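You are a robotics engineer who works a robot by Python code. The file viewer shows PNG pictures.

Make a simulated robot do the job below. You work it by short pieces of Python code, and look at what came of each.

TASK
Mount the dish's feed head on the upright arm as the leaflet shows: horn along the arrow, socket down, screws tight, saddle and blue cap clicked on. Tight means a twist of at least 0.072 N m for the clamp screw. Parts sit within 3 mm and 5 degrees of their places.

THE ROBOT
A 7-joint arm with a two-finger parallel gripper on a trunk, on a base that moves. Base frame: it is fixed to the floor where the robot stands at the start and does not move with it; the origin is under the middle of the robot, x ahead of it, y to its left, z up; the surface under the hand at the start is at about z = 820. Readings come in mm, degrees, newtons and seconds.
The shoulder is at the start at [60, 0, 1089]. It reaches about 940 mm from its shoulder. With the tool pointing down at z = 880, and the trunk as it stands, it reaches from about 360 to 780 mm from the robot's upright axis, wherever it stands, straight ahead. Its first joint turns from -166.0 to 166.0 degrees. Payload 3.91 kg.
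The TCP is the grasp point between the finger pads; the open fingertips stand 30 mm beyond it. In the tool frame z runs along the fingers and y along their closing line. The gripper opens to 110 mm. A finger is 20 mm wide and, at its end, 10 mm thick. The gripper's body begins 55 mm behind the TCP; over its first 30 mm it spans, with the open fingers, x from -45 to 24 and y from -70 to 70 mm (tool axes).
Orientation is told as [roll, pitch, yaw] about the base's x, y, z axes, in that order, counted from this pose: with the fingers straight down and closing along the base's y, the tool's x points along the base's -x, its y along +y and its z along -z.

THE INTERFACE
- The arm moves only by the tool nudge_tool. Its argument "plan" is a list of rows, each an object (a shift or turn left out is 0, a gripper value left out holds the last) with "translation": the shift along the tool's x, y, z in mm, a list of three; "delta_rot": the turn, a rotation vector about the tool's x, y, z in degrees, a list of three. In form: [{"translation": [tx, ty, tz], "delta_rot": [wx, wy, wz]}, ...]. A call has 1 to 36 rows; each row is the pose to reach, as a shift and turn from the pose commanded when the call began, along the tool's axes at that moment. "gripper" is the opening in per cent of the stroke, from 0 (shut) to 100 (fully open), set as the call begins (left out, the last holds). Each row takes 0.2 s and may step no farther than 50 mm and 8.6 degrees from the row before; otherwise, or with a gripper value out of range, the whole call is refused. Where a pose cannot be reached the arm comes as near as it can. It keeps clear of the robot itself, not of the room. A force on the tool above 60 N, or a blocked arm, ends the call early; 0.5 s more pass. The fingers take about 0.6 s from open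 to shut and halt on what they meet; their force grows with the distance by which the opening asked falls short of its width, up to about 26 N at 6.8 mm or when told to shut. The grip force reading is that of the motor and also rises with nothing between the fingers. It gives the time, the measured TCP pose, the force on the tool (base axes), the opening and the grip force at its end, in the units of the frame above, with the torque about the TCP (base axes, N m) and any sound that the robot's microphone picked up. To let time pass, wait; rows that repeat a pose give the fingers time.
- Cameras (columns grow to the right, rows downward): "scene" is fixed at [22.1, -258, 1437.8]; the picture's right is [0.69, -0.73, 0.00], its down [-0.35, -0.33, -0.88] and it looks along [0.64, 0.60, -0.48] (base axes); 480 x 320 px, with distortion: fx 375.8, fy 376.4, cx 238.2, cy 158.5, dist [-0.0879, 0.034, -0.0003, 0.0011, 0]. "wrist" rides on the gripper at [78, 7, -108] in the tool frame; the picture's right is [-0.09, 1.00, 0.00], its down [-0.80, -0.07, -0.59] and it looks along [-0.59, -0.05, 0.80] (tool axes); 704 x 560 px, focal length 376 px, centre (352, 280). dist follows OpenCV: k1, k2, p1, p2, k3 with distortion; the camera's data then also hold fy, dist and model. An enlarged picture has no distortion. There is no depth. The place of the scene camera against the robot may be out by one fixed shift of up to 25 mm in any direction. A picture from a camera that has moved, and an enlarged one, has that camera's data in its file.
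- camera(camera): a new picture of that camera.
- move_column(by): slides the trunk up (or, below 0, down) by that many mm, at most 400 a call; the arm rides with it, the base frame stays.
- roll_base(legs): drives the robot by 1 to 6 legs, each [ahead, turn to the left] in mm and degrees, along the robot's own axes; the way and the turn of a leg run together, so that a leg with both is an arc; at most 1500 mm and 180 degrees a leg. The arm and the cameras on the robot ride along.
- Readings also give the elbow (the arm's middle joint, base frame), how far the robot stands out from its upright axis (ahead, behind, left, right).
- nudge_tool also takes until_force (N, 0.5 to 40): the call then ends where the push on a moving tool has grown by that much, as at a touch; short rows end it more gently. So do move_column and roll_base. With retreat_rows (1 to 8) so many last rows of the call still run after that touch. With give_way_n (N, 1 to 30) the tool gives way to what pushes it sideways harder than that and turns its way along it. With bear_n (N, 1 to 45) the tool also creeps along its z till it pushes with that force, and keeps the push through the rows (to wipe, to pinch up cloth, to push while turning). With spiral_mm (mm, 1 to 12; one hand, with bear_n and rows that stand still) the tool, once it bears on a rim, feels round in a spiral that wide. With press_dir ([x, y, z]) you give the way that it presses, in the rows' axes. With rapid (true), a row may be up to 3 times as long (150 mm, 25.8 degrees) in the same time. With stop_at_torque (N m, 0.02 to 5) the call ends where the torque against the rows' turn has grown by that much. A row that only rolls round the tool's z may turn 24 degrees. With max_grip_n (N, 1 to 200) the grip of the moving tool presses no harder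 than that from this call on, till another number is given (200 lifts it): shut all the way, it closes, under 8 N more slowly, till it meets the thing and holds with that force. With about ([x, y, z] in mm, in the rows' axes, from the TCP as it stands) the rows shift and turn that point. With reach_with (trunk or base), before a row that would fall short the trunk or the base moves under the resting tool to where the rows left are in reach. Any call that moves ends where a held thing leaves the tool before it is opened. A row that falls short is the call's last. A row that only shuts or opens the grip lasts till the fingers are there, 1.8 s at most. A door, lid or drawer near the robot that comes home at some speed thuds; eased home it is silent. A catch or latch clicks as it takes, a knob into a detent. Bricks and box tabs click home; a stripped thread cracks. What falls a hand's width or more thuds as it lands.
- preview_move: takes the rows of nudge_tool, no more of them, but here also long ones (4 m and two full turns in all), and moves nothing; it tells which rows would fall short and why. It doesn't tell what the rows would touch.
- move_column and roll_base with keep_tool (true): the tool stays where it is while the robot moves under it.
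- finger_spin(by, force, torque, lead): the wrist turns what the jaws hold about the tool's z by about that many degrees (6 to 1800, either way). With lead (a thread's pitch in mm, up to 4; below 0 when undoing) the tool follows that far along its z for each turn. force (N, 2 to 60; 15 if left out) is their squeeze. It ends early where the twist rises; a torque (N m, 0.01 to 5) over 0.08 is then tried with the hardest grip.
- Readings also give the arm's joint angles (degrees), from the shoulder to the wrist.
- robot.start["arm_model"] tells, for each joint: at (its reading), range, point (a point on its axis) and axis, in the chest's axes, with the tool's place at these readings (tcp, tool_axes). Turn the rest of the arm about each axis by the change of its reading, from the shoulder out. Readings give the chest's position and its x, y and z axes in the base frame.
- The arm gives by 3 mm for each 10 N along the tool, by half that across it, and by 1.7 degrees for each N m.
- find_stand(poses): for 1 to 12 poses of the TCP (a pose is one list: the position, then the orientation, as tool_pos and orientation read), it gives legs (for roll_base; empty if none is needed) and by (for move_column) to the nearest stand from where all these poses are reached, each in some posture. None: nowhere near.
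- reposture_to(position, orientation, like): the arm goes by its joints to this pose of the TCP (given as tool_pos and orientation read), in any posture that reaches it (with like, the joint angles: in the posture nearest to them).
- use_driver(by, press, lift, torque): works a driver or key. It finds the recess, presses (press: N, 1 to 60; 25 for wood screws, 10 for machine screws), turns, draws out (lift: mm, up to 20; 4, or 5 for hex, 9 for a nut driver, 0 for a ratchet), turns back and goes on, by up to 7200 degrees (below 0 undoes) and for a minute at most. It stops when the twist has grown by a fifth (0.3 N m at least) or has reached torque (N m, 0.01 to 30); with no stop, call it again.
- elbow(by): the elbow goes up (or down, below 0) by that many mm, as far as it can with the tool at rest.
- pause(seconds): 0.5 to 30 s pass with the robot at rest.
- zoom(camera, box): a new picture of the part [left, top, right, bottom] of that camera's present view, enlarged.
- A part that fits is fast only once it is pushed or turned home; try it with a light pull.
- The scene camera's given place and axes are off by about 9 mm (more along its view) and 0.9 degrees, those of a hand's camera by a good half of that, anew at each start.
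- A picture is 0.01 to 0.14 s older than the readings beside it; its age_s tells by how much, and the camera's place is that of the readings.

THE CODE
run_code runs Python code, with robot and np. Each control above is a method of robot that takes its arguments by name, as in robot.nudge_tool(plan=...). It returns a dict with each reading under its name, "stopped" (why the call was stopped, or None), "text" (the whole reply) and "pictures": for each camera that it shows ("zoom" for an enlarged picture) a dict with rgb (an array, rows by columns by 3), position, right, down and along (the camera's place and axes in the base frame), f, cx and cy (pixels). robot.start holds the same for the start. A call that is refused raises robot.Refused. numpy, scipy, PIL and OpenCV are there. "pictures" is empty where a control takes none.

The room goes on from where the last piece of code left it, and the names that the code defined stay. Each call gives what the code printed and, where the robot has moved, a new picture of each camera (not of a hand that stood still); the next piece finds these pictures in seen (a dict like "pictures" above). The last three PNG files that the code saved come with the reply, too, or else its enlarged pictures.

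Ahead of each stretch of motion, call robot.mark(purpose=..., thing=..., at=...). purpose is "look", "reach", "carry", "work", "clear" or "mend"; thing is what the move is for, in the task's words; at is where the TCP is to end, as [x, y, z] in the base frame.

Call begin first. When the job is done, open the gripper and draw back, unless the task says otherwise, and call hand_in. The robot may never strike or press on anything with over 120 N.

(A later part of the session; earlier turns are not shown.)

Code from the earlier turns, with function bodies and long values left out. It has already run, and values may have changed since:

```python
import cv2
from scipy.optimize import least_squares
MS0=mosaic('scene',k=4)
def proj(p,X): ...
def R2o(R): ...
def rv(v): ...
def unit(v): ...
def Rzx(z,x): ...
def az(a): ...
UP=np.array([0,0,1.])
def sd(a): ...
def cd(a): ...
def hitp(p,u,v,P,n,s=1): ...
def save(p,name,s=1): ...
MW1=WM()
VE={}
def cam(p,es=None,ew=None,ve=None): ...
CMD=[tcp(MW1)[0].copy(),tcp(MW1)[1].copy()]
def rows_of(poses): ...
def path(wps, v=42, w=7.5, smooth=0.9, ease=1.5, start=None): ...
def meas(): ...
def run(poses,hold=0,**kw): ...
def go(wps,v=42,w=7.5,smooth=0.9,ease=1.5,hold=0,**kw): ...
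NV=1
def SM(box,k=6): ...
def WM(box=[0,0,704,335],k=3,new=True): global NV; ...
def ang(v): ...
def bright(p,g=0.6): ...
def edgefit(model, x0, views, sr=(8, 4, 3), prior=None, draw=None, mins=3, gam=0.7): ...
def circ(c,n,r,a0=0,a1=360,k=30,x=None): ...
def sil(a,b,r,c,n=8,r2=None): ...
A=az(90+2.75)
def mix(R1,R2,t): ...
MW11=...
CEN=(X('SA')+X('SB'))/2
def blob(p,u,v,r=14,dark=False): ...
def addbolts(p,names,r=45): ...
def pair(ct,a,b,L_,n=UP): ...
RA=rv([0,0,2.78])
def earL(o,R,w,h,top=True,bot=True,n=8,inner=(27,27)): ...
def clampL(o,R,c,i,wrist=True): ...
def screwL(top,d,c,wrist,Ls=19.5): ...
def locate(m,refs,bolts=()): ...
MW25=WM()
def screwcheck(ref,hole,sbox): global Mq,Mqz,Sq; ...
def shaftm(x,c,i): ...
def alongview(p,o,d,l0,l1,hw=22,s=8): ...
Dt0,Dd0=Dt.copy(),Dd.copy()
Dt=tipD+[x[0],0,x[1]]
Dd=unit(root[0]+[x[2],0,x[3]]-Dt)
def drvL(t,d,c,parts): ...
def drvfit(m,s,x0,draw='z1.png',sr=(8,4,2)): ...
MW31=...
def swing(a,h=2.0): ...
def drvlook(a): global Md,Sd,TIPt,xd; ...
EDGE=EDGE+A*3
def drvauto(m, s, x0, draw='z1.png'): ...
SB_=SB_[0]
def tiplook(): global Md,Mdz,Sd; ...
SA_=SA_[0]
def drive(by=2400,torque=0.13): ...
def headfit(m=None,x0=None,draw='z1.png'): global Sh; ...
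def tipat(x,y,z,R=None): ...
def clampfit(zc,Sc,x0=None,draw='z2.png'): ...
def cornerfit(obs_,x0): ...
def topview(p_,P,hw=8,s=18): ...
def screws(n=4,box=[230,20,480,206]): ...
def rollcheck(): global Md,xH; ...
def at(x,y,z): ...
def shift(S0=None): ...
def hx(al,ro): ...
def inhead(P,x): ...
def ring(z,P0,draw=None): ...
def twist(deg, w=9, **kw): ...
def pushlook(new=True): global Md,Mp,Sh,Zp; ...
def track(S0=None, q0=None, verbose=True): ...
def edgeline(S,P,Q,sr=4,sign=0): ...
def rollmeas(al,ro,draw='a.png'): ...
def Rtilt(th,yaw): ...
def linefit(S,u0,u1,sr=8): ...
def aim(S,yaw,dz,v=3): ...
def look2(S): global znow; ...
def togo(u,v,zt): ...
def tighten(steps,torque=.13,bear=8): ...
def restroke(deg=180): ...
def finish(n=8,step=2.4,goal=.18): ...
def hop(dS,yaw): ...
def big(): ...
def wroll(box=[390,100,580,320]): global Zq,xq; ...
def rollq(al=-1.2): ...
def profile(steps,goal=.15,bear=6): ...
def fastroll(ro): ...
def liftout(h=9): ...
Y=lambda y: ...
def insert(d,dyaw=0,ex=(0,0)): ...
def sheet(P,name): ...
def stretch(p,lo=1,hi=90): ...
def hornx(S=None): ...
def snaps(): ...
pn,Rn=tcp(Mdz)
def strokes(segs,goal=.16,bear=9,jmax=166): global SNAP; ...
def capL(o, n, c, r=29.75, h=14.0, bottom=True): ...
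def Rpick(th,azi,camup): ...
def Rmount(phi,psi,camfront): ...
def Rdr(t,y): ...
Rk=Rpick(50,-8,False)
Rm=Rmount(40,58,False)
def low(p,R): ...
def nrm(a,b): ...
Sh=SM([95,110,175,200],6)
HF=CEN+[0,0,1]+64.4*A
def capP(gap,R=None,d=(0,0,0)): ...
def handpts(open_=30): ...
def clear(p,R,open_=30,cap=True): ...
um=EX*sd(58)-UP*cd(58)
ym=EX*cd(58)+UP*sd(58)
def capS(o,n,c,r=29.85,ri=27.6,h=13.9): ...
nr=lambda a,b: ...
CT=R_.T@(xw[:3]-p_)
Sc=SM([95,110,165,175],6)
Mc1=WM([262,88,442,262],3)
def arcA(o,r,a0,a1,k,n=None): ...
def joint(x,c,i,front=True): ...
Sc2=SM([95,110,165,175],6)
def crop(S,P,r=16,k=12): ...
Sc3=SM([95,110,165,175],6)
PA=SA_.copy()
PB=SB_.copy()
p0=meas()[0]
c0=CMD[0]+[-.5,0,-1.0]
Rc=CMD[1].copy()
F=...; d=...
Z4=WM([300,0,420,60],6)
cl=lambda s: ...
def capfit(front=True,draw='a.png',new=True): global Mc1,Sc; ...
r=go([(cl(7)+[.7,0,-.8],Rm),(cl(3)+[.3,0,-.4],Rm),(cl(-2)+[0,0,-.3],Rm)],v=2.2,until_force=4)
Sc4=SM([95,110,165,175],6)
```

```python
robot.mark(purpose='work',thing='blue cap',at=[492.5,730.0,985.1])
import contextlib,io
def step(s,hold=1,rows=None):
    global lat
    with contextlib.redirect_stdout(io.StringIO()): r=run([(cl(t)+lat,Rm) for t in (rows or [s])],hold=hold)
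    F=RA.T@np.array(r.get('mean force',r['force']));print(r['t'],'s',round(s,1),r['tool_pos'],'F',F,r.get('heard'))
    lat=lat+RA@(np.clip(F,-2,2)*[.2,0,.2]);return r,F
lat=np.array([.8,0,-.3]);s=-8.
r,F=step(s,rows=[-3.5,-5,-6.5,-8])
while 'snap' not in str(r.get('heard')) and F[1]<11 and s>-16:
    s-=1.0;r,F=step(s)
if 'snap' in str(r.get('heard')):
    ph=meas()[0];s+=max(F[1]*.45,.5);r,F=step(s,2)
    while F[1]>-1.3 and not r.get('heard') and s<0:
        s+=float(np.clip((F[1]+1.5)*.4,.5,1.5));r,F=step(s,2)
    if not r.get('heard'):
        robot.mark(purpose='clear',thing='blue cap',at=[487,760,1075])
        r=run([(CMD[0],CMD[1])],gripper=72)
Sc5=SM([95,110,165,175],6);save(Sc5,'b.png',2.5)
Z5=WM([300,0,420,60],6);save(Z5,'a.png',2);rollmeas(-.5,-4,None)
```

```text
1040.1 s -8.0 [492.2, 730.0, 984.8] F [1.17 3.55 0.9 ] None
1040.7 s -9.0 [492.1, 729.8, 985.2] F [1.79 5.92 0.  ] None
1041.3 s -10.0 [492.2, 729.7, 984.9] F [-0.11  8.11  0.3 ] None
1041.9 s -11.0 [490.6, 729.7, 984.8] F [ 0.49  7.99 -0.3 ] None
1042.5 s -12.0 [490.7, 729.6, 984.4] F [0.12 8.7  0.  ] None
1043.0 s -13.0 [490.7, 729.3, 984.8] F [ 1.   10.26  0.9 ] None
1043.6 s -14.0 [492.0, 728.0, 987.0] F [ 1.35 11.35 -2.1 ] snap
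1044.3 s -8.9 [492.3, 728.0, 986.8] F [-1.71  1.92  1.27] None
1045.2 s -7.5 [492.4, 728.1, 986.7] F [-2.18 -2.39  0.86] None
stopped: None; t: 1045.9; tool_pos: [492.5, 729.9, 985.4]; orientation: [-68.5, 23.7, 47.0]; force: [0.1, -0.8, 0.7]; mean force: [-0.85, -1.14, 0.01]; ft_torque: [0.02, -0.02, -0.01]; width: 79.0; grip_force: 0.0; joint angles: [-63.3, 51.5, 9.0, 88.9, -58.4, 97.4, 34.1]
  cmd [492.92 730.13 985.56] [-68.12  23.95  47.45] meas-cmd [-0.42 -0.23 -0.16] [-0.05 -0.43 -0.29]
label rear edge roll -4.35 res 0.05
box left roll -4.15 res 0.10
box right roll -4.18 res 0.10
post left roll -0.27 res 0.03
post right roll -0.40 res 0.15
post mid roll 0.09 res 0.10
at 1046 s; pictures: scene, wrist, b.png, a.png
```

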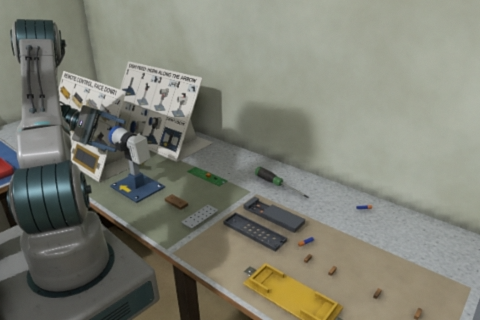

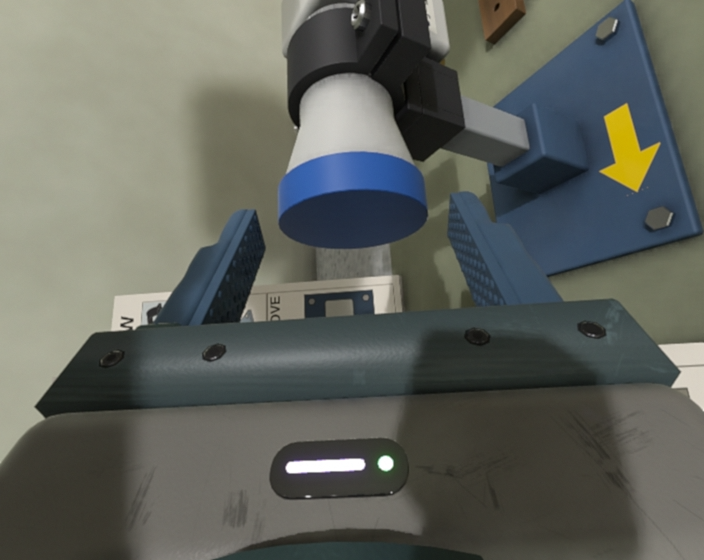

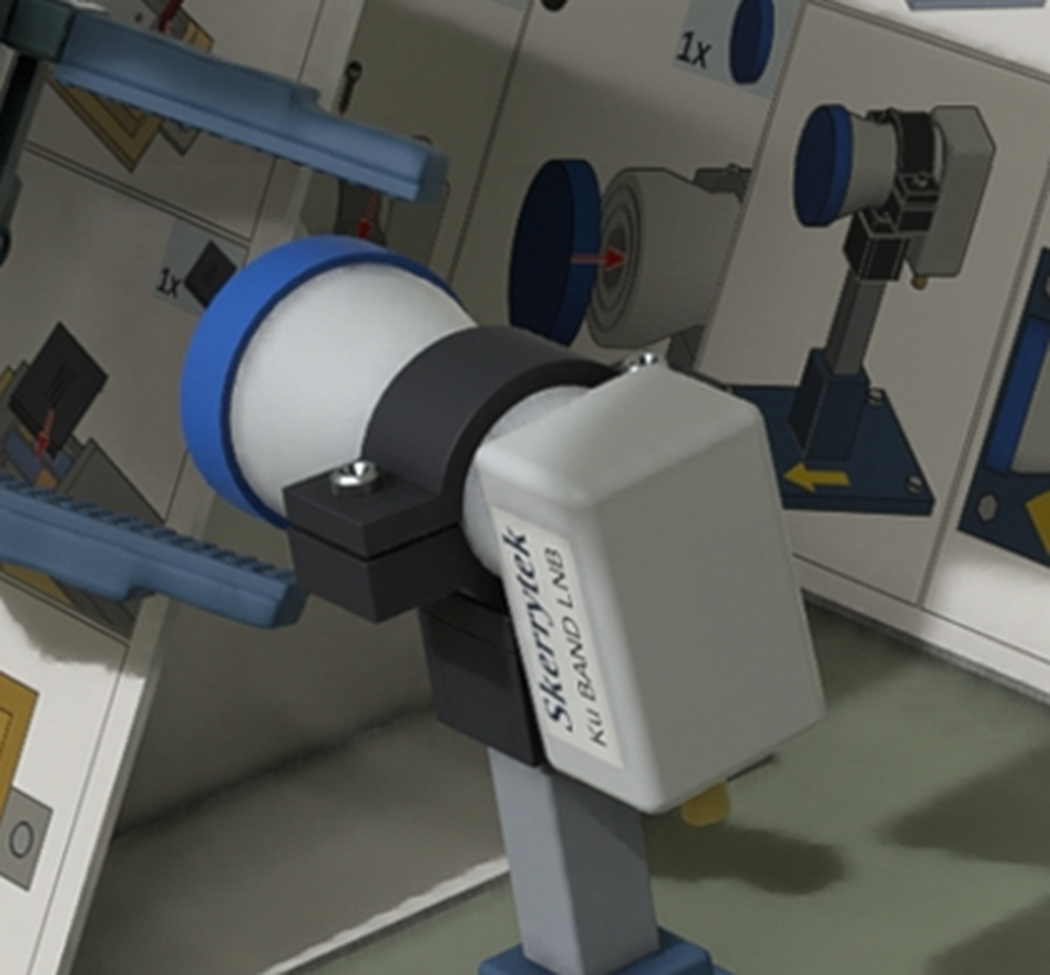

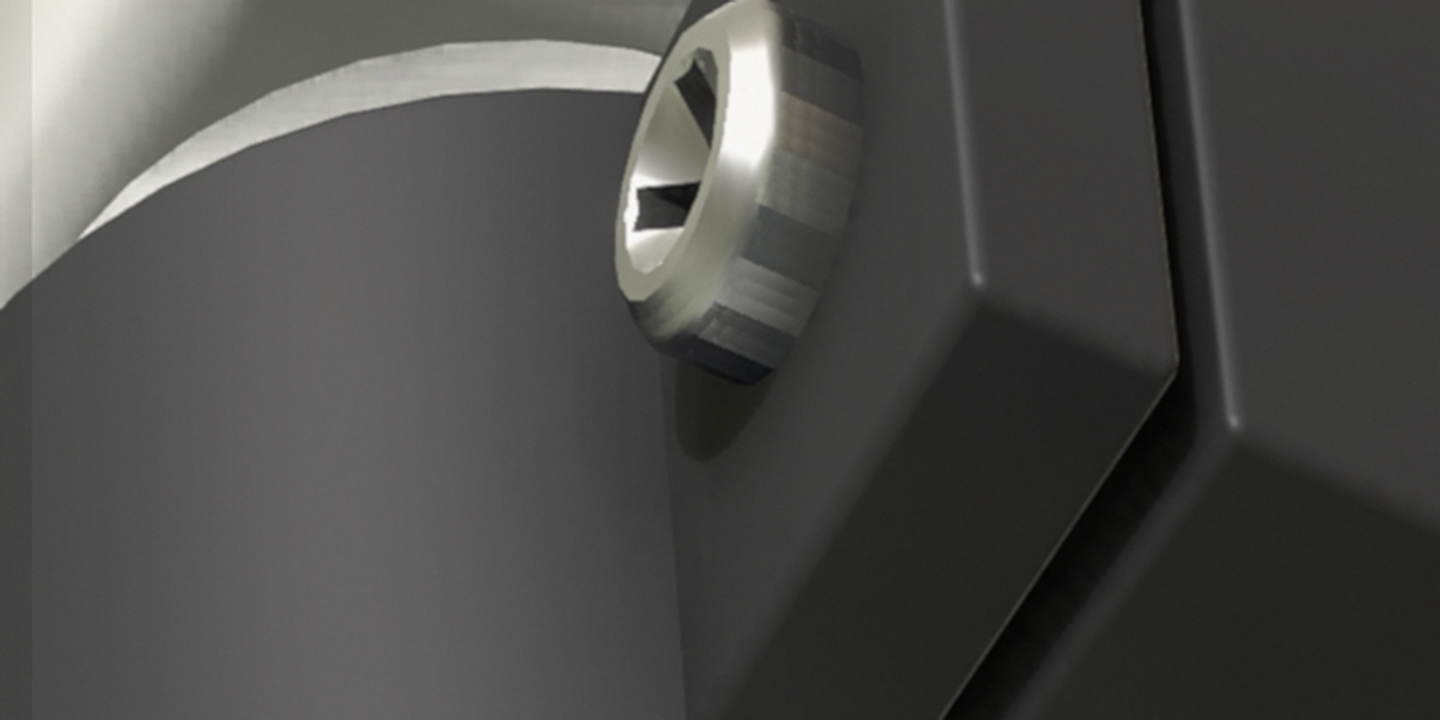

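```python
wps=[(CMD[0]-Rm[:,2]*38,Rm),(np.array([474,764,1040.]),Rm),(np.array([495,745,1105.]),mix(Rm,Rk,.06))]
P=path(wps,v=22,ease=2)
for p,R in P: print(p.round(0),clear(p,R,40,False))
r=run(P,hold=1)
Mg=WM([0,0,704,420],2);save(Mg,'a.png',.9)
c=cam(Mg);uA,uB=proj(c,np.array([PA,PB]))/2;print(uA,uB)
zz=[]
for u in(uA,uB):
    l=int(np.clip(u[0]-58,0,587));t=int(np.clip(u[1]-46,0,467));zz.append(WM([l,t,l+117,t+93],6,new=False))
save(np.concatenate([topview(zz[0],PA+[-2,2,0],9,30),topview(zz[1],PB+[-4,3,0],9,30)],1),'b.png')
Sc6=SM([95,110,165,175],6);save(Sc6,'c.png',2.5)
```

```text
[490. 734. 988.] (34, 12, 263, 929)
[482. 745. 994.] (35, 14, 273, 935)
[ 475.  755. 1007.] (36, 21, 285, 948)
[ 474.  760. 1025.] (43, 25, 294, 967)
[ 477.  760. 1045.] (50, 28, 300, 987)
[ 482.  756. 1065.] (57, 31, 304, 1008)
[ 489.  751. 1085.] (64, 37, 309, 1028)
[ 493.  746. 1100.] (68, 44, 313, 1042)
[ 495.  745. 1105.] (69, 48, 314, 1047)
stopped: None; t: 1048.4; tool_pos: [492.3, 743.7, 1106.6]; orientation: [-66.0, 18.5, 46.1]; force: [0.4, 0.3, 0.0]; ft_torque: [-0.03, 0.02, 0.03]; width: 79.0; grip_force: 0.1; joint angles: [-63.7, 40.7, 9.0, 84.4, -57.0, 103.3, 26.9]
  cmd [ 495.  745. 1105.] [-65.67  18.94  46.34] meas-cmd [-2.7 -1.3  1.6] [ 0.1  -0.53 -0.13]
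[542.97  55.52] [455.71 135.25]
at 1048 s; pictures: scene, wrist, a.png, b.png, c.png
```

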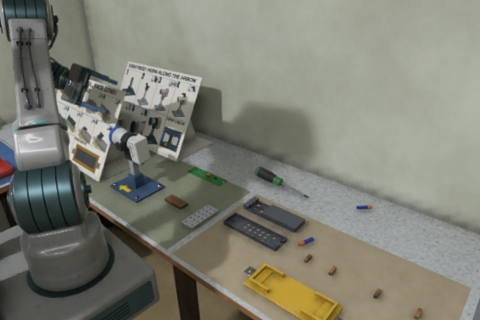

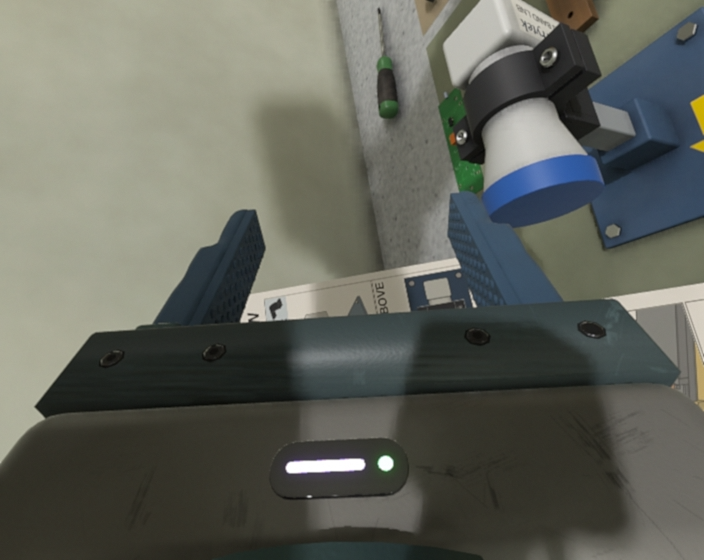

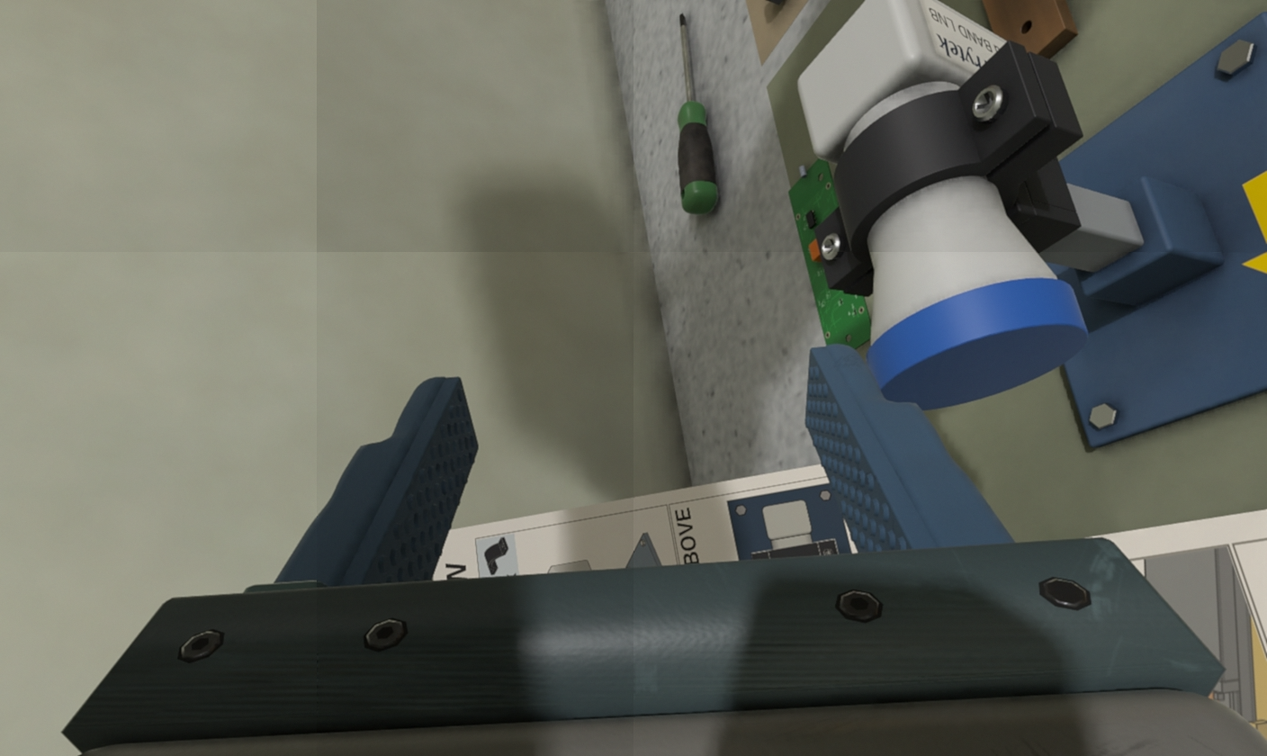

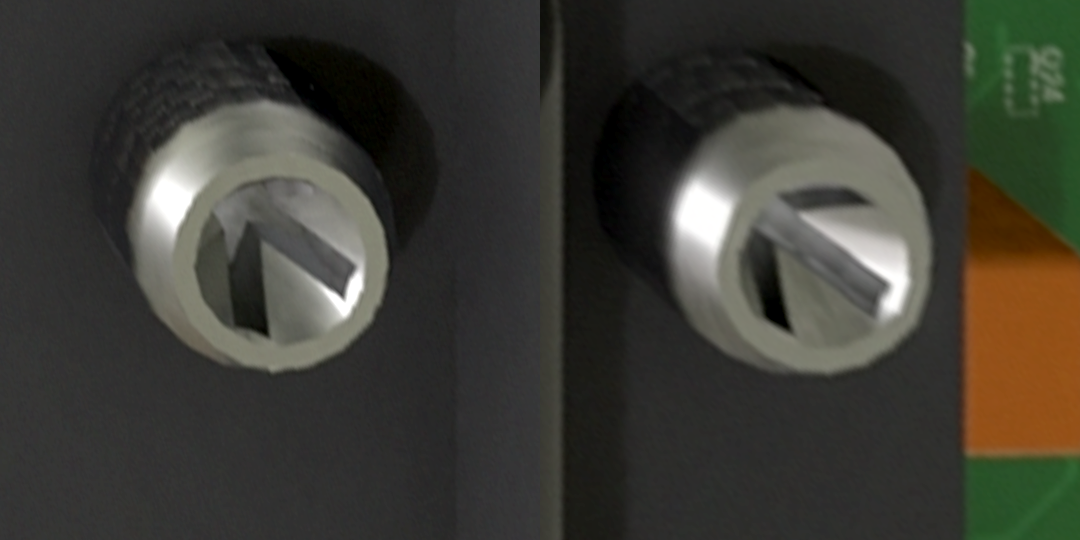

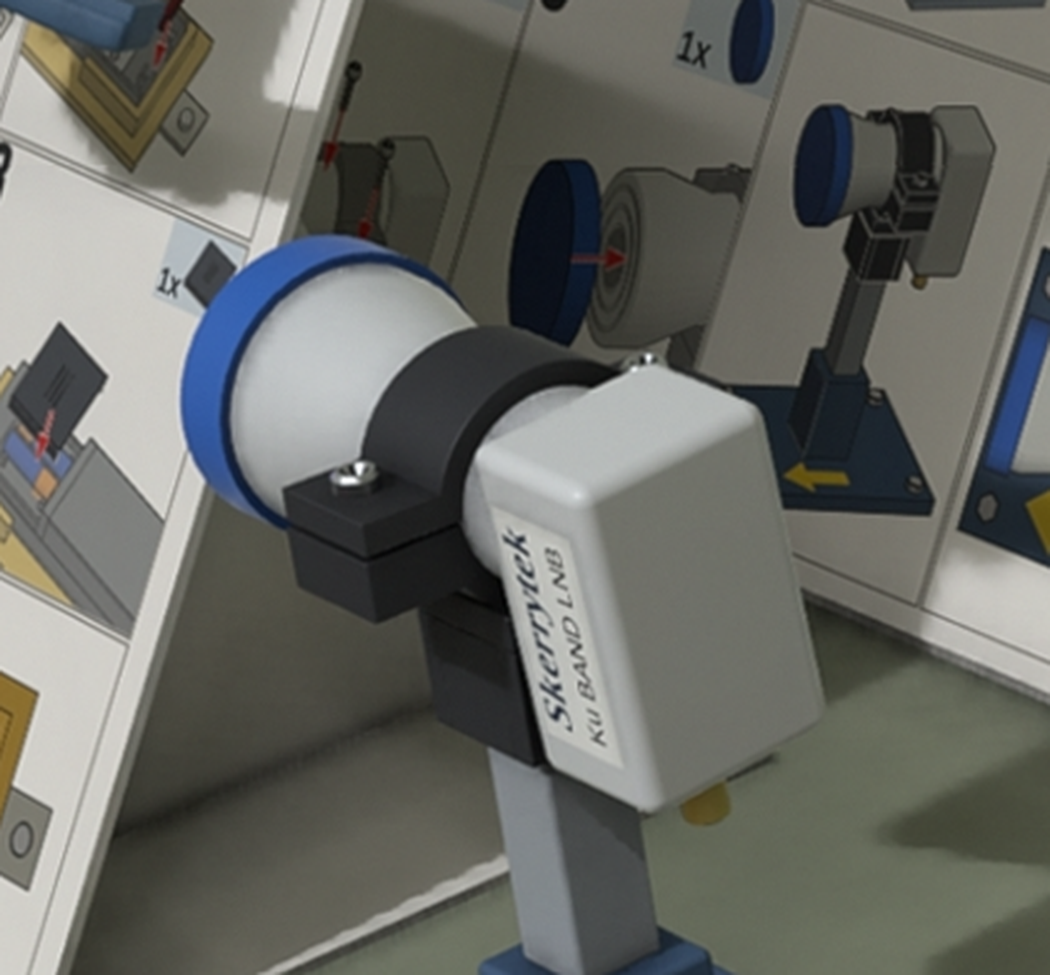

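```python
SREF=Sh if Sh['rgb'].shape[1]>450 else None
print(Sh['rgb'].shape)
def labelpose(S,al0=.45,ro0=-4.0,ref=None):
    # along and roll of the head, by matching the label and the box's edges against the reference picture
    ref=SREF if ref is None else ref
    a,b=np.meshgrid(np.arange(-54,-25,.3),np.arange(-40,14,.3));L=np.c_[np.full(a.size,-22.6),a.ravel(),b.ravel()]
    def samp(S_,g,al,ro):
        U=proj(cam(S_),CEN+[0,0,1]+al*A+L@(rv(A*ro)@RA).T).astype(np.float32).reshape(*a.shape,2);v=cv2.remap(g,U[...,0],U[...,1],cv2.INTER_CUBIC);v=v-cv2.GaussianBlur(v,(0,0),12);return (v/v.std()).ravel()
    gr=lambda S_:cv2.GaussianBlur(S_['rgb'].astype(np.float32).mean(2),(0,0),1.0)
    g0,g1=gr(ref),gr(S);T=samp(ref,g0,al0,ro0)
    x0=min(((np.sum((samp(S,g1,al,ro)-T)**2),al,ro) for al in np.arange(-5,4,.5) for ro in np.arange(-6,-1,.5)))[1:]
    s=least_squares(lambda x:samp(S,g1,x[0]-20,x[1]-20)-T,np.array(x0)+20,diff_step=.005);return (s.x-20).round(2),round(float(np.sqrt(np.mean(s.fun**2))),2)
for S in(Sc2,Sc3,Sc5,Sc6): print(labelpose(S))
xs=edgefit(lambda x,c,i:[arcA(CEN+[0,0,1]+RA@[x[1],66.3+x[0],x[2]]-A*.2,29.8,70,215,50)],[-1,0,0],[Sc6],sr=(5,3,2),prior=[3,.2,.2],draw='a.png')
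locate(Mg,[MW31,MW1,MW25,MW11,MS0]);print(VE[NV])
xc=edgefit(lambda x,c,i:capL(CEN+[0,0,1]+RA@[x[1],66.3+x[0],x[2]],nr(x[3],x[4]),c,29.85,13.87) if i==0 else [arcA(CEN+[0,0,1]+RA@[x[1],66.3+x[0],x[2]]-A*.2,29.8,70,215,50,nr(x[3],x[4]))],[-1,0,0,0,0],[Mg,Sc6],sr=(8,5,3,2),prior=[3,1,1,2,2],draw='a.png')
Sv=SM([245,155,325,208]);save(bright(Sv,.8),'b.png',2.5);print(Dt,Dd,Dt0,Dd0,EDGE,R2o(Rn))
```

```text
(540, 480, 3)
(array([-0.59, -4.07]), 0.28)
(array([-0.75, -3.77]), 0.32)
(array([-1.52, -3.94]), 0.34)
(array([-1.53, -3.9 ]), 0.34)
fit [-0.5  -0.11 -0.14] median px 0.18 n [50]
(41, 143) 63 median 0.11; (1, 143) 114 median 0.09; (24, 143) 23 median 0.16; (10, 143) 128 median 0.09; ('S', 143) 207 median 0.1; 
ES [ -8.23  -0.02 -14.32   0.41  -0.     0.93] EW [-0.19  6.02 -3.42  0.13 -0.2   0.02] ZT 819.49
{143: array([ 0.46,  0.03, -0.25, -0.22,  0.17, -0.01])}
[ 494.2   744.02 1105.14] [-65.94  18.71  46.08]
[ 0.46  0.03 -0.25 -0.22  0.17 -0.01]
fit [-0.03 -0.01 -0.59 -0.14  0.19] median px 0.22 n [61, 50]
[817.95 215.23 825.23] [-0.04  1.    0.06] [817.74 215.23 825.59] [-0.04  1.    0.05] [564.16 597.59 819.49] [ -0.16   0.4  108.18]
at 1048 s; pictures: a.png, b.png
```

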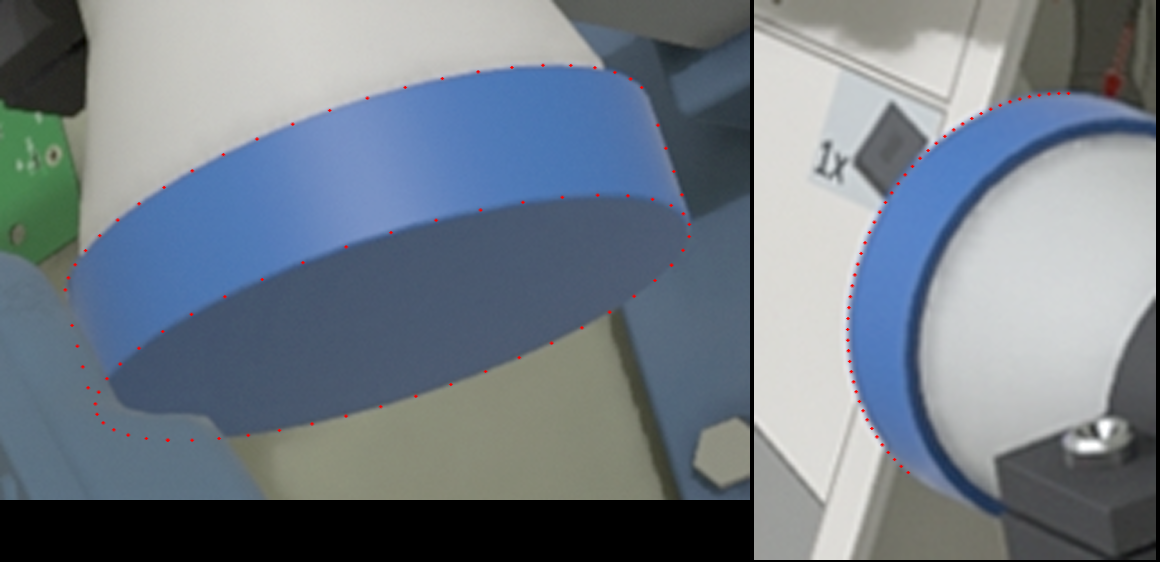

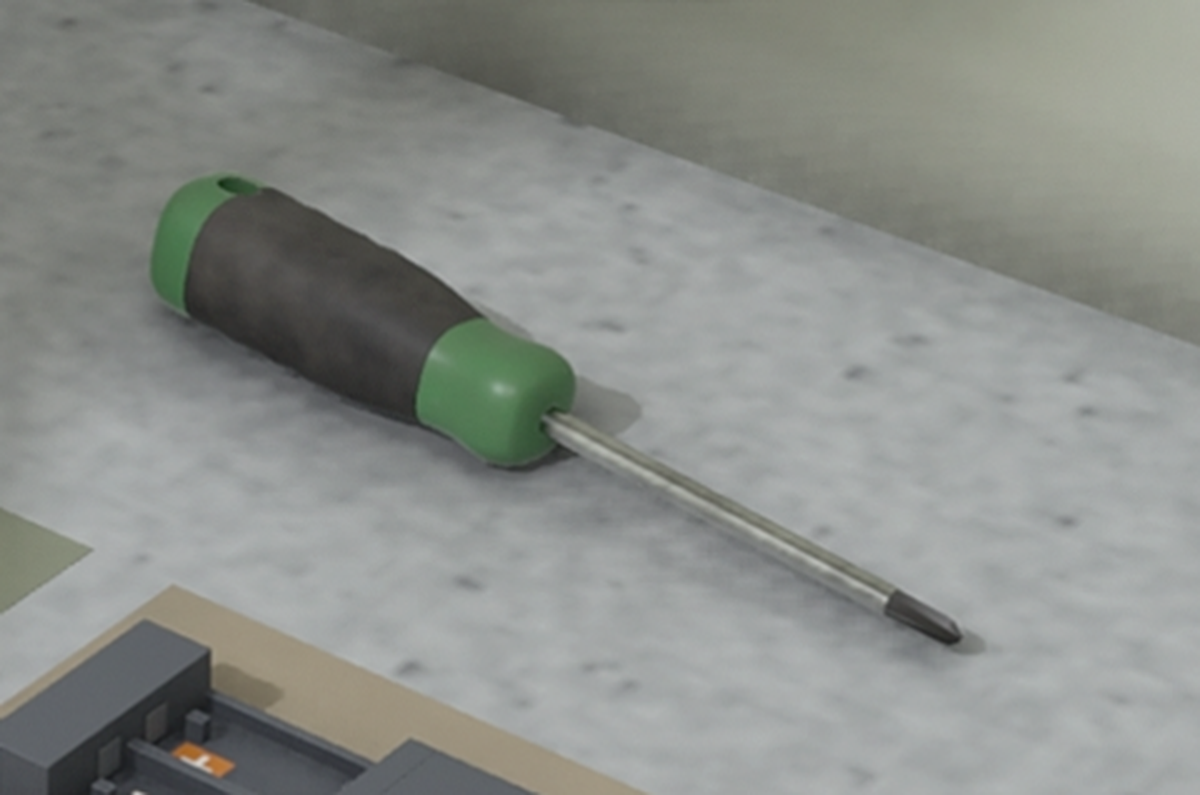

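```python
Mv=WM([345,0,430,125],6,new=False)
t0=hitp(cam(Sv),962,637,np.array([0,0,825.2]),UP,2.5);t1=hitp(cam(Sv),549,424,np.array([0,0,831.]),UP,2.5);print(t0,t1,np.linalg.norm(t1-t0),ang(t1-t0))
def dm(x,c,i,parts=('scg','swch')): return drvL(np.array([x[0],x[1],x[3]]),unit(az(x[2])+UP*x[4]/100),c,parts[i])
xd_=edgefit(dm,[t0[0],t0[1],ang(t1-t0),825.2,5.7],[Sv,Mv],sr=(6,4,2),prior=[3,.7,2,1,.4],draw='a.png')
Dt=np.array([xd_[0],xd_[1],xd_[3]]);Dd=unit(az(xd_[2])+UP*xd_[4]/100)
Rd=Rzx(az(ang(Dd)+180)*cd(24)-UP*sd(24),UP);Pd=Dt+172*Dd-17*Rd[:,2]+[0,0,.9];print(Pd,R2o(Rd))
R1=CMD[1].copy()
wps=[((535,630,1135),mix(R1,Rd,.15)),((690,430,1070),mix(R1,Rd,.6)),(Pd+[-8,-6,95],Rd),(Pd+[0,0,42],Rd)]
P=path(wps,v=38,ease=2.5);print(len(P))
for p,R in P: print(p.round(0),R[:,2].round(2),clear(p,R,30,False))
print(robot.preview_move(plan=rows_of(P))['text'])
```

```text
[807.46 214.6  825.2 ] [808.99 315.94 831.  ] 101.51561776951948 89.13405611697485
fit [808.27 215.05  88.64 824.11   5.76] median px 0.36 n [37, 49]
[812.7  402.24 841.82] [ 0.   66.   88.64]
19
[ 497.  738. 1107.] [ 0.56 -0.73 -0.39] (72, 53, 312, 1053)
[ 505.  717. 1112.] [ 0.55 -0.73 -0.4 ] (83, 56, 308, 1059)
[ 516.  685. 1120.] [ 0.53 -0.74 -0.42] (83, 65, 302, 1068)
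[ 529.  651. 1127.] [ 0.5  -0.75 -0.43] (85, 72, 297, 1076)
[ 546.  619. 1128.] [ 0.47 -0.76 -0.44] (88, 71, 289, 1077)
[ 567.  589. 1121.] [ 0.43 -0.78 -0.46] (77, 67, 278, 1073)
[ 589.  561. 1112.] [ 0.4  -0.79 -0.47] (79, 64, 252, 1065)
[ 611.  532. 1103.] [ 0.36 -0.8  -0.48] (81, 66, 230, 1058)
[ 633.  503. 1094.] [ 0.32 -0.82 -0.48] (81, 74, 214, 1050)
[ 656.  475. 1084.] [ 0.28 -0.83 -0.49] (81, 88, 204, 1042)
[ 678.  449. 1072.] [ 0.24 -0.84 -0.48] (82, 102, 189, 1033)
[ 701.  431. 1054.] [ 0.19 -0.86 -0.48] (83, 116, 169, 1017)
[ 725.  420. 1029.] [ 0.14 -0.87 -0.47] (79, 132, 134, 995)
[ 749.  413. 1001.] [ 0.09 -0.88 -0.46] (72, 153, 93, 971)
[773. 406. 973.] [ 0.04 -0.9  -0.44] (64, 177, 47, 946)
[793. 401. 943.] [ 0.   -0.91 -0.42] (53, 195, 11, 920)
[806. 400. 912.] [-0.02 -0.91 -0.41] (41, 208, 0, 890)
[811. 402. 891.] [-0.02 -0.91 -0.41] (34, 213, 0, 869)
[813. 402. 884.] [-0.02 -0.91 -0.41] (32, 215, 0, 862)
every row is in reach
at 1048 s; pictures: scene, wrist, a.png
```

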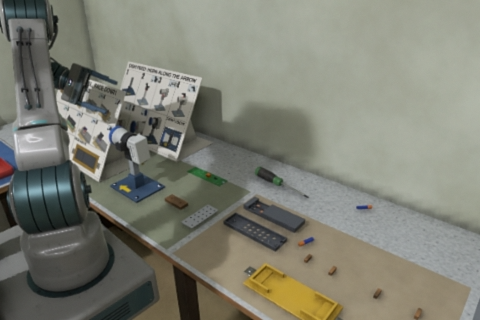

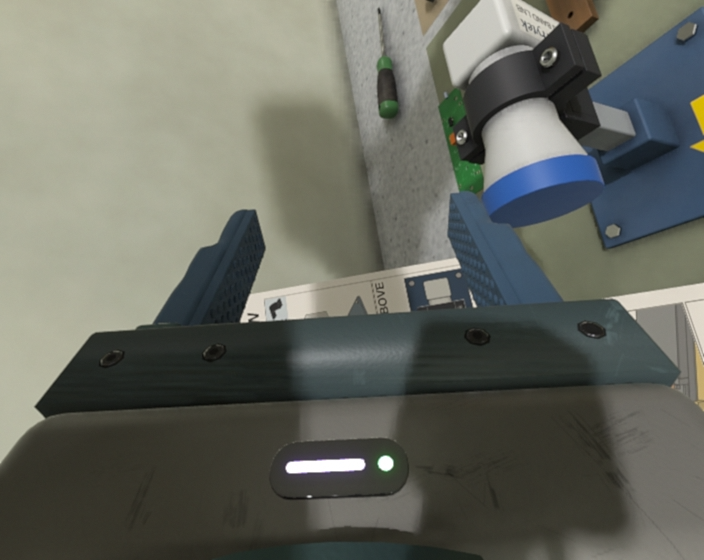

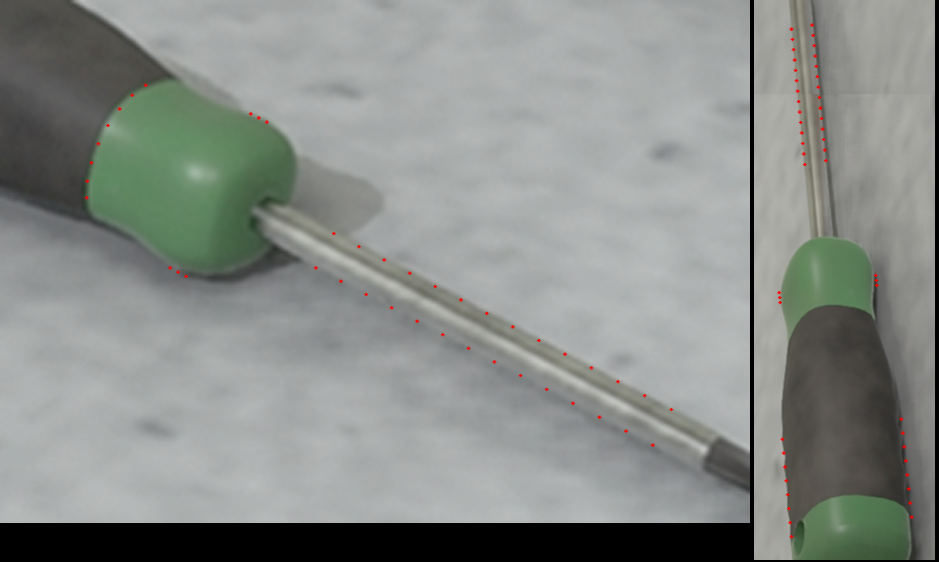

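```python
Rd=Rzx(az(269.2)*cd(24)-UP*sd(24),UP);Pd=np.array([811.8,402.2,842.7])
wps=[((535,630,1135),mix(R1,Rd,.15)),((690,425,1070),mix(R1,Rd,.6)),(Pd+[-8,-8,95],Rd),(Pd+[0,0,40],Rd)]
robot.mark(purpose='mend',thing='screwdriver',at=Pd.tolist())
r=go(wps,v=38,ease=2.5,gripper=52)
Mv=WM([240,0,470,335],3);save(bright(Mv,.8),'b.png')
xd_=edgefit(lambda x,c,i:dm(x,c,1),[Dt[0],Dt[1],89,825.2,5.7],[Mv],sr=(12,8,4,2),prior=[3,2,2,1,.4],draw='a.png')
print(np.array([xd_[0],xd_[1],xd_[3]])+172*unit(az(xd_[2])+UP*xd_[4]/100)-17*Rd[:,2])
```

```text
stopped: None; t: 1052.5; tool_pos: [809.6, 397.7, 885.4]; orientation: [-1.0, 65.7, 87.7]; force: [-1.0, 0.5, -0.6]; ft_torque: [0.03, 0.0, -0.01]; width: 57.0; grip_force: 0.0; joint angles: [-20.8, 76.4, -0.3, 48.8, -57.7, 91.9, -49.1]
  cmd [811.8 402.2 882.7] [ 0.  66.  89.2] meas-cmd [-2.2 -4.5  2.7] [ 0.29 -0.42 -0.59]
fit [807.47 215.17  88.37 824.2    5.72] median px 0.48 n [44]
[812.57 402.35 840.94]
at 1052 s; pictures: scene, wrist, b.png, a.png
```

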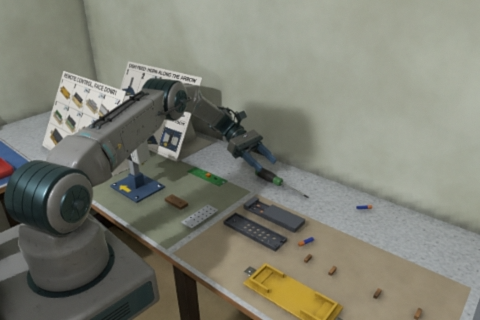

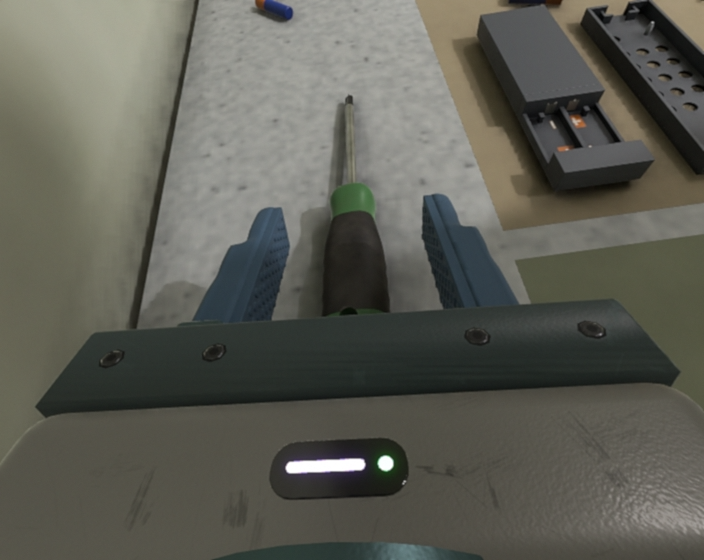

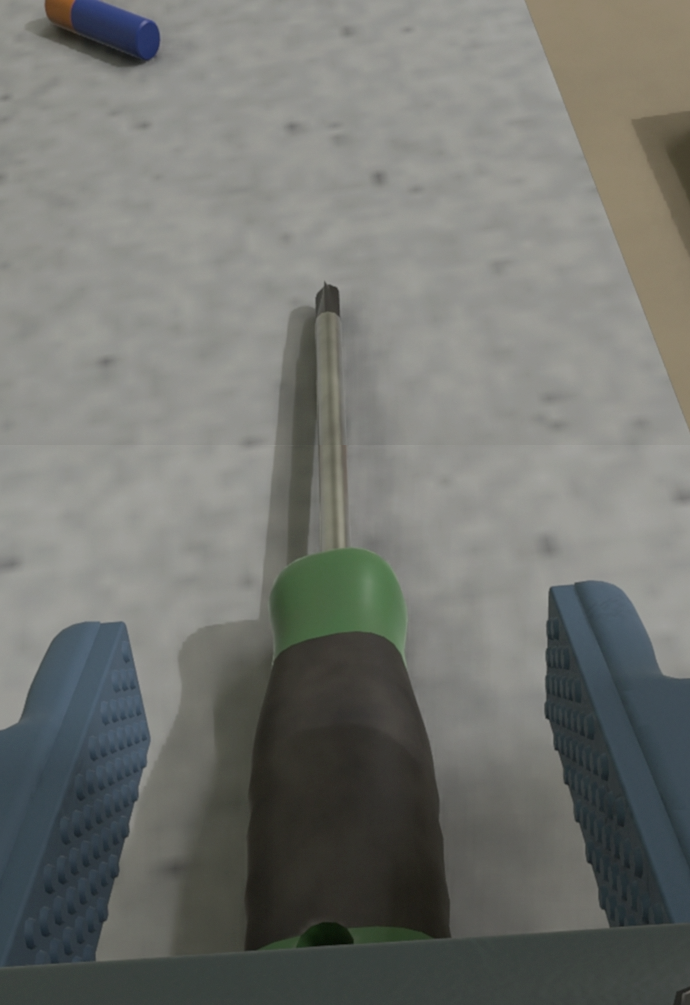

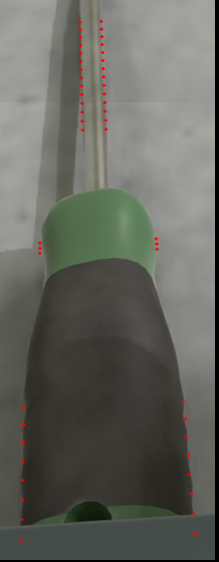

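```python
r=go([(np.array([813,403,862.]),Rd),(np.array([813,403,842.6]),Rd)],v=6,smooth=.5,until_force=4)
e=np.array([812.4,402,842.6])-meas()[0];print(e)
r=run([(CMD[0]+np.clip(e,-2,2)*[.6,0,.6],CMD[1])],gripper=0,hold=3,max_grip_n=200)
DRVPOSE=(CMD[0].copy(),CMD[1].copy());DRVREAD=meas()
Mv=WM([240,0,470,335],3);Mvz=WM([293,20,410,113],6,new=False);Sv=SM([245,155,325,208]);save(bright(Mv,.8),'a.png');save(bright(Mvz,.8),'b.png',1.3);save(bright(Sv,.8),'c.png',2.5)
```

```text
stopped: None; t: 1054.9; tool_pos: [811.5, 398.7, 846.1]; orientation: [-1.2, 65.8, 87.5]; force: [0.5, -0.2, 0.1]; ft_torque: [0.02, 0.01, -0.03]; width: 57.0; grip_force: 0.0; joint angles: [-20.9, 82.4, -0.6, 43.2, -57.4, 91.6, -48.9]
  cmd [813.  403.  842.6] [-0.  66.  89.2] meas-cmd [-1.5 -4.3  3.5] [ 0.19 -0.5  -0.6 ]
[ 0.9  3.3 -3.5]
stopped: None; t: 1055.8; tool_pos: [812.1, 400.4, 843.4]; orientation: [-1.5, 65.9, 87.2]; force: [0.2, 0.8, 3.0]; mean force: [0.23, 0.17, 2.82]; ft_torque: [-0.04, -0.01, -0.02]; width: 33.1; grip_force: 25.8; joint angles: [-21.1, 82.7, -0.7, 42.7, -57.5, 91.9, -48.8]
  cmd [813.54 403.   841.4 ] [-0.  66.  89.2] meas-cmd [-1.44 -2.6   2.  ] [ 0.08 -0.61 -0.63]
at 1056 s; pictures: scene, wrist, a.png, b.png, c.png
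```

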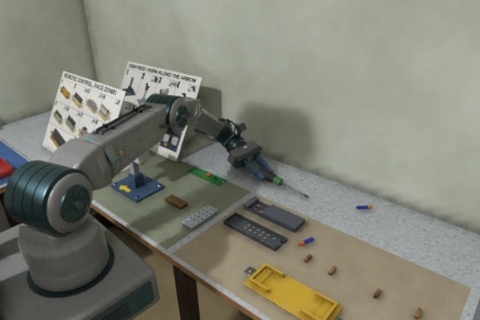

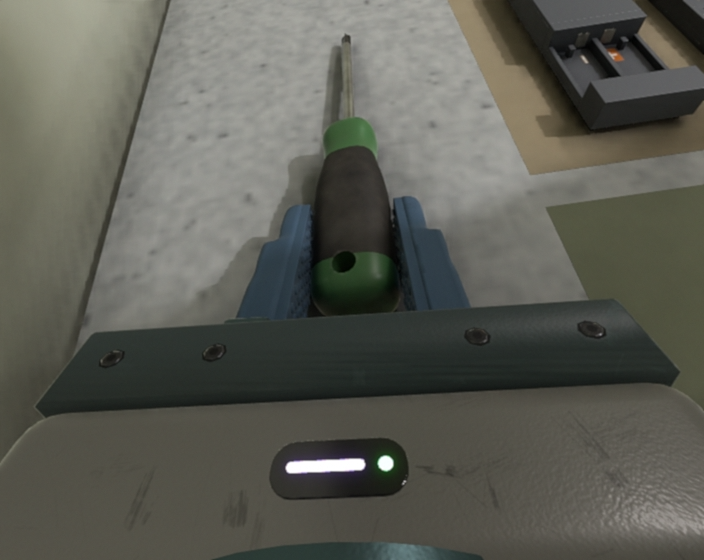

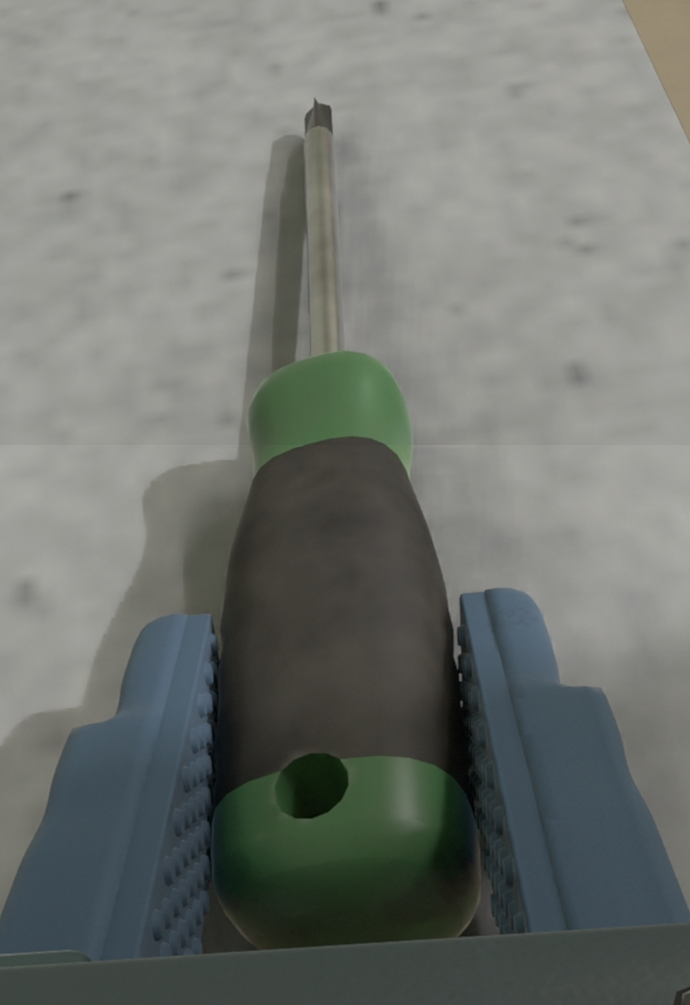

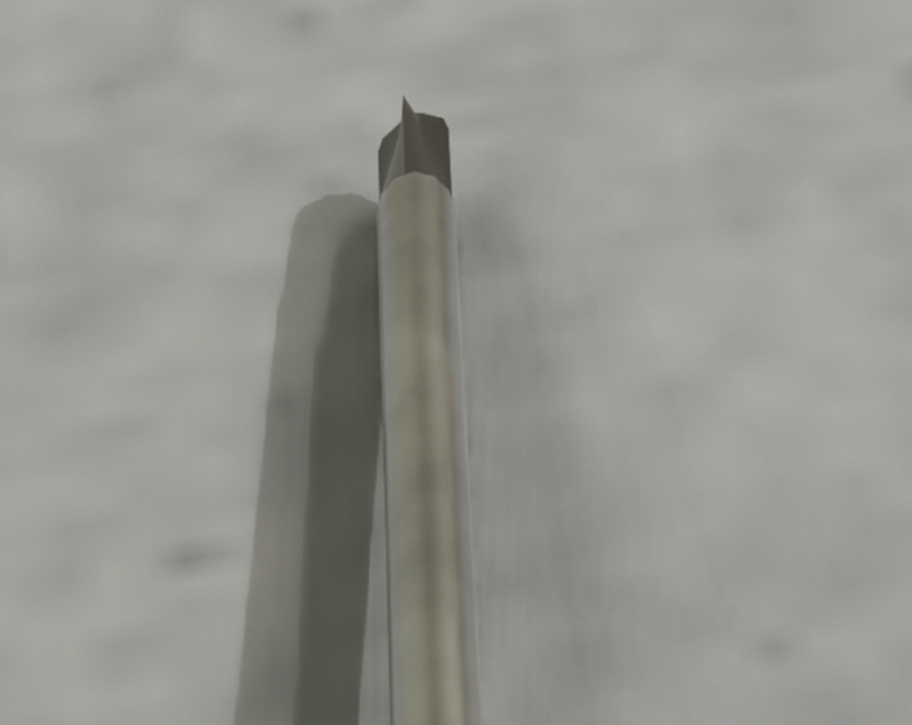

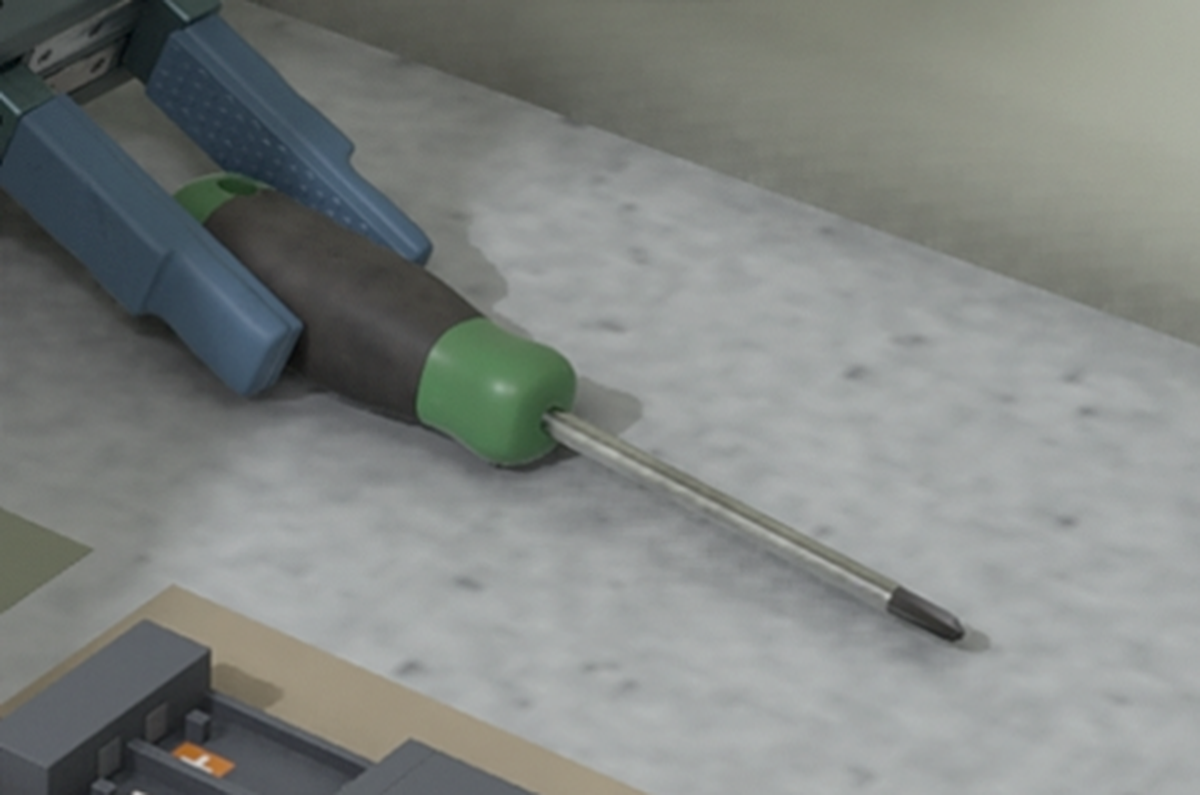

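```python
p_,R_=meas()
tipw=hitp(cam(Mvz),413,112,np.array([808.3,215,824.5]),R_[:,2],1.3);print(tipw)
TP=R_.T@(tipw-p_);DA=unit(TP-R_.T@(Dt+172*Dd-p_)*[1,0,1]-[0,.3,0]);print(TP,DA,np.degrees(np.arctan2(DA[:2],DA[2])))
def Rv(y):
    ax=np.cross([0,0,1],DA);return Y(y)@rv(unit(ax)*np.degrees(np.arcsin(np.linalg.norm(ax)))).T
def tp(P,y): R=Rv(y);return (np.array(P,float)-R@TP,R)
print(Rv(51)@DA)
R1=CMD[1].copy();Rb=Rv(51);HB=SB_+[-2,0,11]
wps=[(CMD[0]+[-2,-3,60],mix(R1,Rb,.04)),((740,450,1060),mix(R1,Rb,.45)),tp(HB+[70,-25,25],51),tp(HB+[8,0,16],51),tp(HB,51)]
P=path(wps,v=32,w=6.5,ease=3);print(len(P))
for p,R in P: print(p.round(0),(p+R@TP).round(0),clear(p,R,17,False))
print(robot.preview_move(plan=rows_of(P+[tp(HB,0),tp(HB,-50),tp(SA_+[0,0,10],63),tp(SA_,-30)]))['text'])
```

```text
[807.13 214.46 825.76]
[ 59.83   0.51 177.  ] [0.36 0.   0.93] [21.36  0.08]
[ 0.  0. -1.]
22
[813. 403. 847.] [810. 217. 828.] (32, 218, 0, 825)
[812. 402. 862.] [808. 217. 841.] (34, 216, 0, 840)
[810. 403. 888.] [803. 218. 859.] (42, 213, 0, 865)
[803. 406. 917.] [792. 224. 875.] (72, 211, 0, 891)
[792. 414. 944.] [778. 237. 886.] (113, 202, 28, 916)
[780. 422. 970.] [762. 252. 895.] (149, 194, 68, 940)
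[768. 430. 997.] [747. 269. 904.] (180, 190, 109, 965)
[ 756.  439. 1023.] [733. 289. 914.] (206, 186, 145, 990)
[ 744.  449. 1048.] [719. 312. 924.] (214, 184, 169, 1014)
[ 729.  464. 1070.] [705. 340. 933.] (215, 183, 192, 1035)
[ 714.  482. 1090.] [690. 373. 940.] (209, 185, 203, 1055)
[ 697.  502. 1109.] [676. 408. 948.] (197, 182, 214, 1074)
[ 681.  521. 1127.] [662. 444. 958.] (189, 172, 229, 1093)
[ 665.  541. 1146.] [649. 481. 969.] (184, 165, 232, 1113)
[ 648.  561. 1164.] [637. 518. 983.] (186, 164, 239, 1131)
[ 632.  580. 1183.] [626. 555. 997.] (172, 170, 252, 1150)
[ 614.  599. 1199.] [ 614.  591. 1012.] (160, 178, 268, 1167)
[ 593.  616. 1209.] [ 597.  618. 1022.] (151, 181, 287, 1177)
[ 568.  629. 1208.] [ 573.  635. 1022.] (144, 174, 304, 1177)
[ 548.  636. 1201.] [ 553.  643. 1014.] (139, 164, 314, 1169)
[ 536.  640. 1194.] [ 542.  647. 1007.] (137, 156, 318, 1162)
[ 533.  641. 1191.] [ 538.  648. 1004.] (136, 153, 319, 1159)
every row is in reach
at 1056 s; pictures: scene, wrist
```

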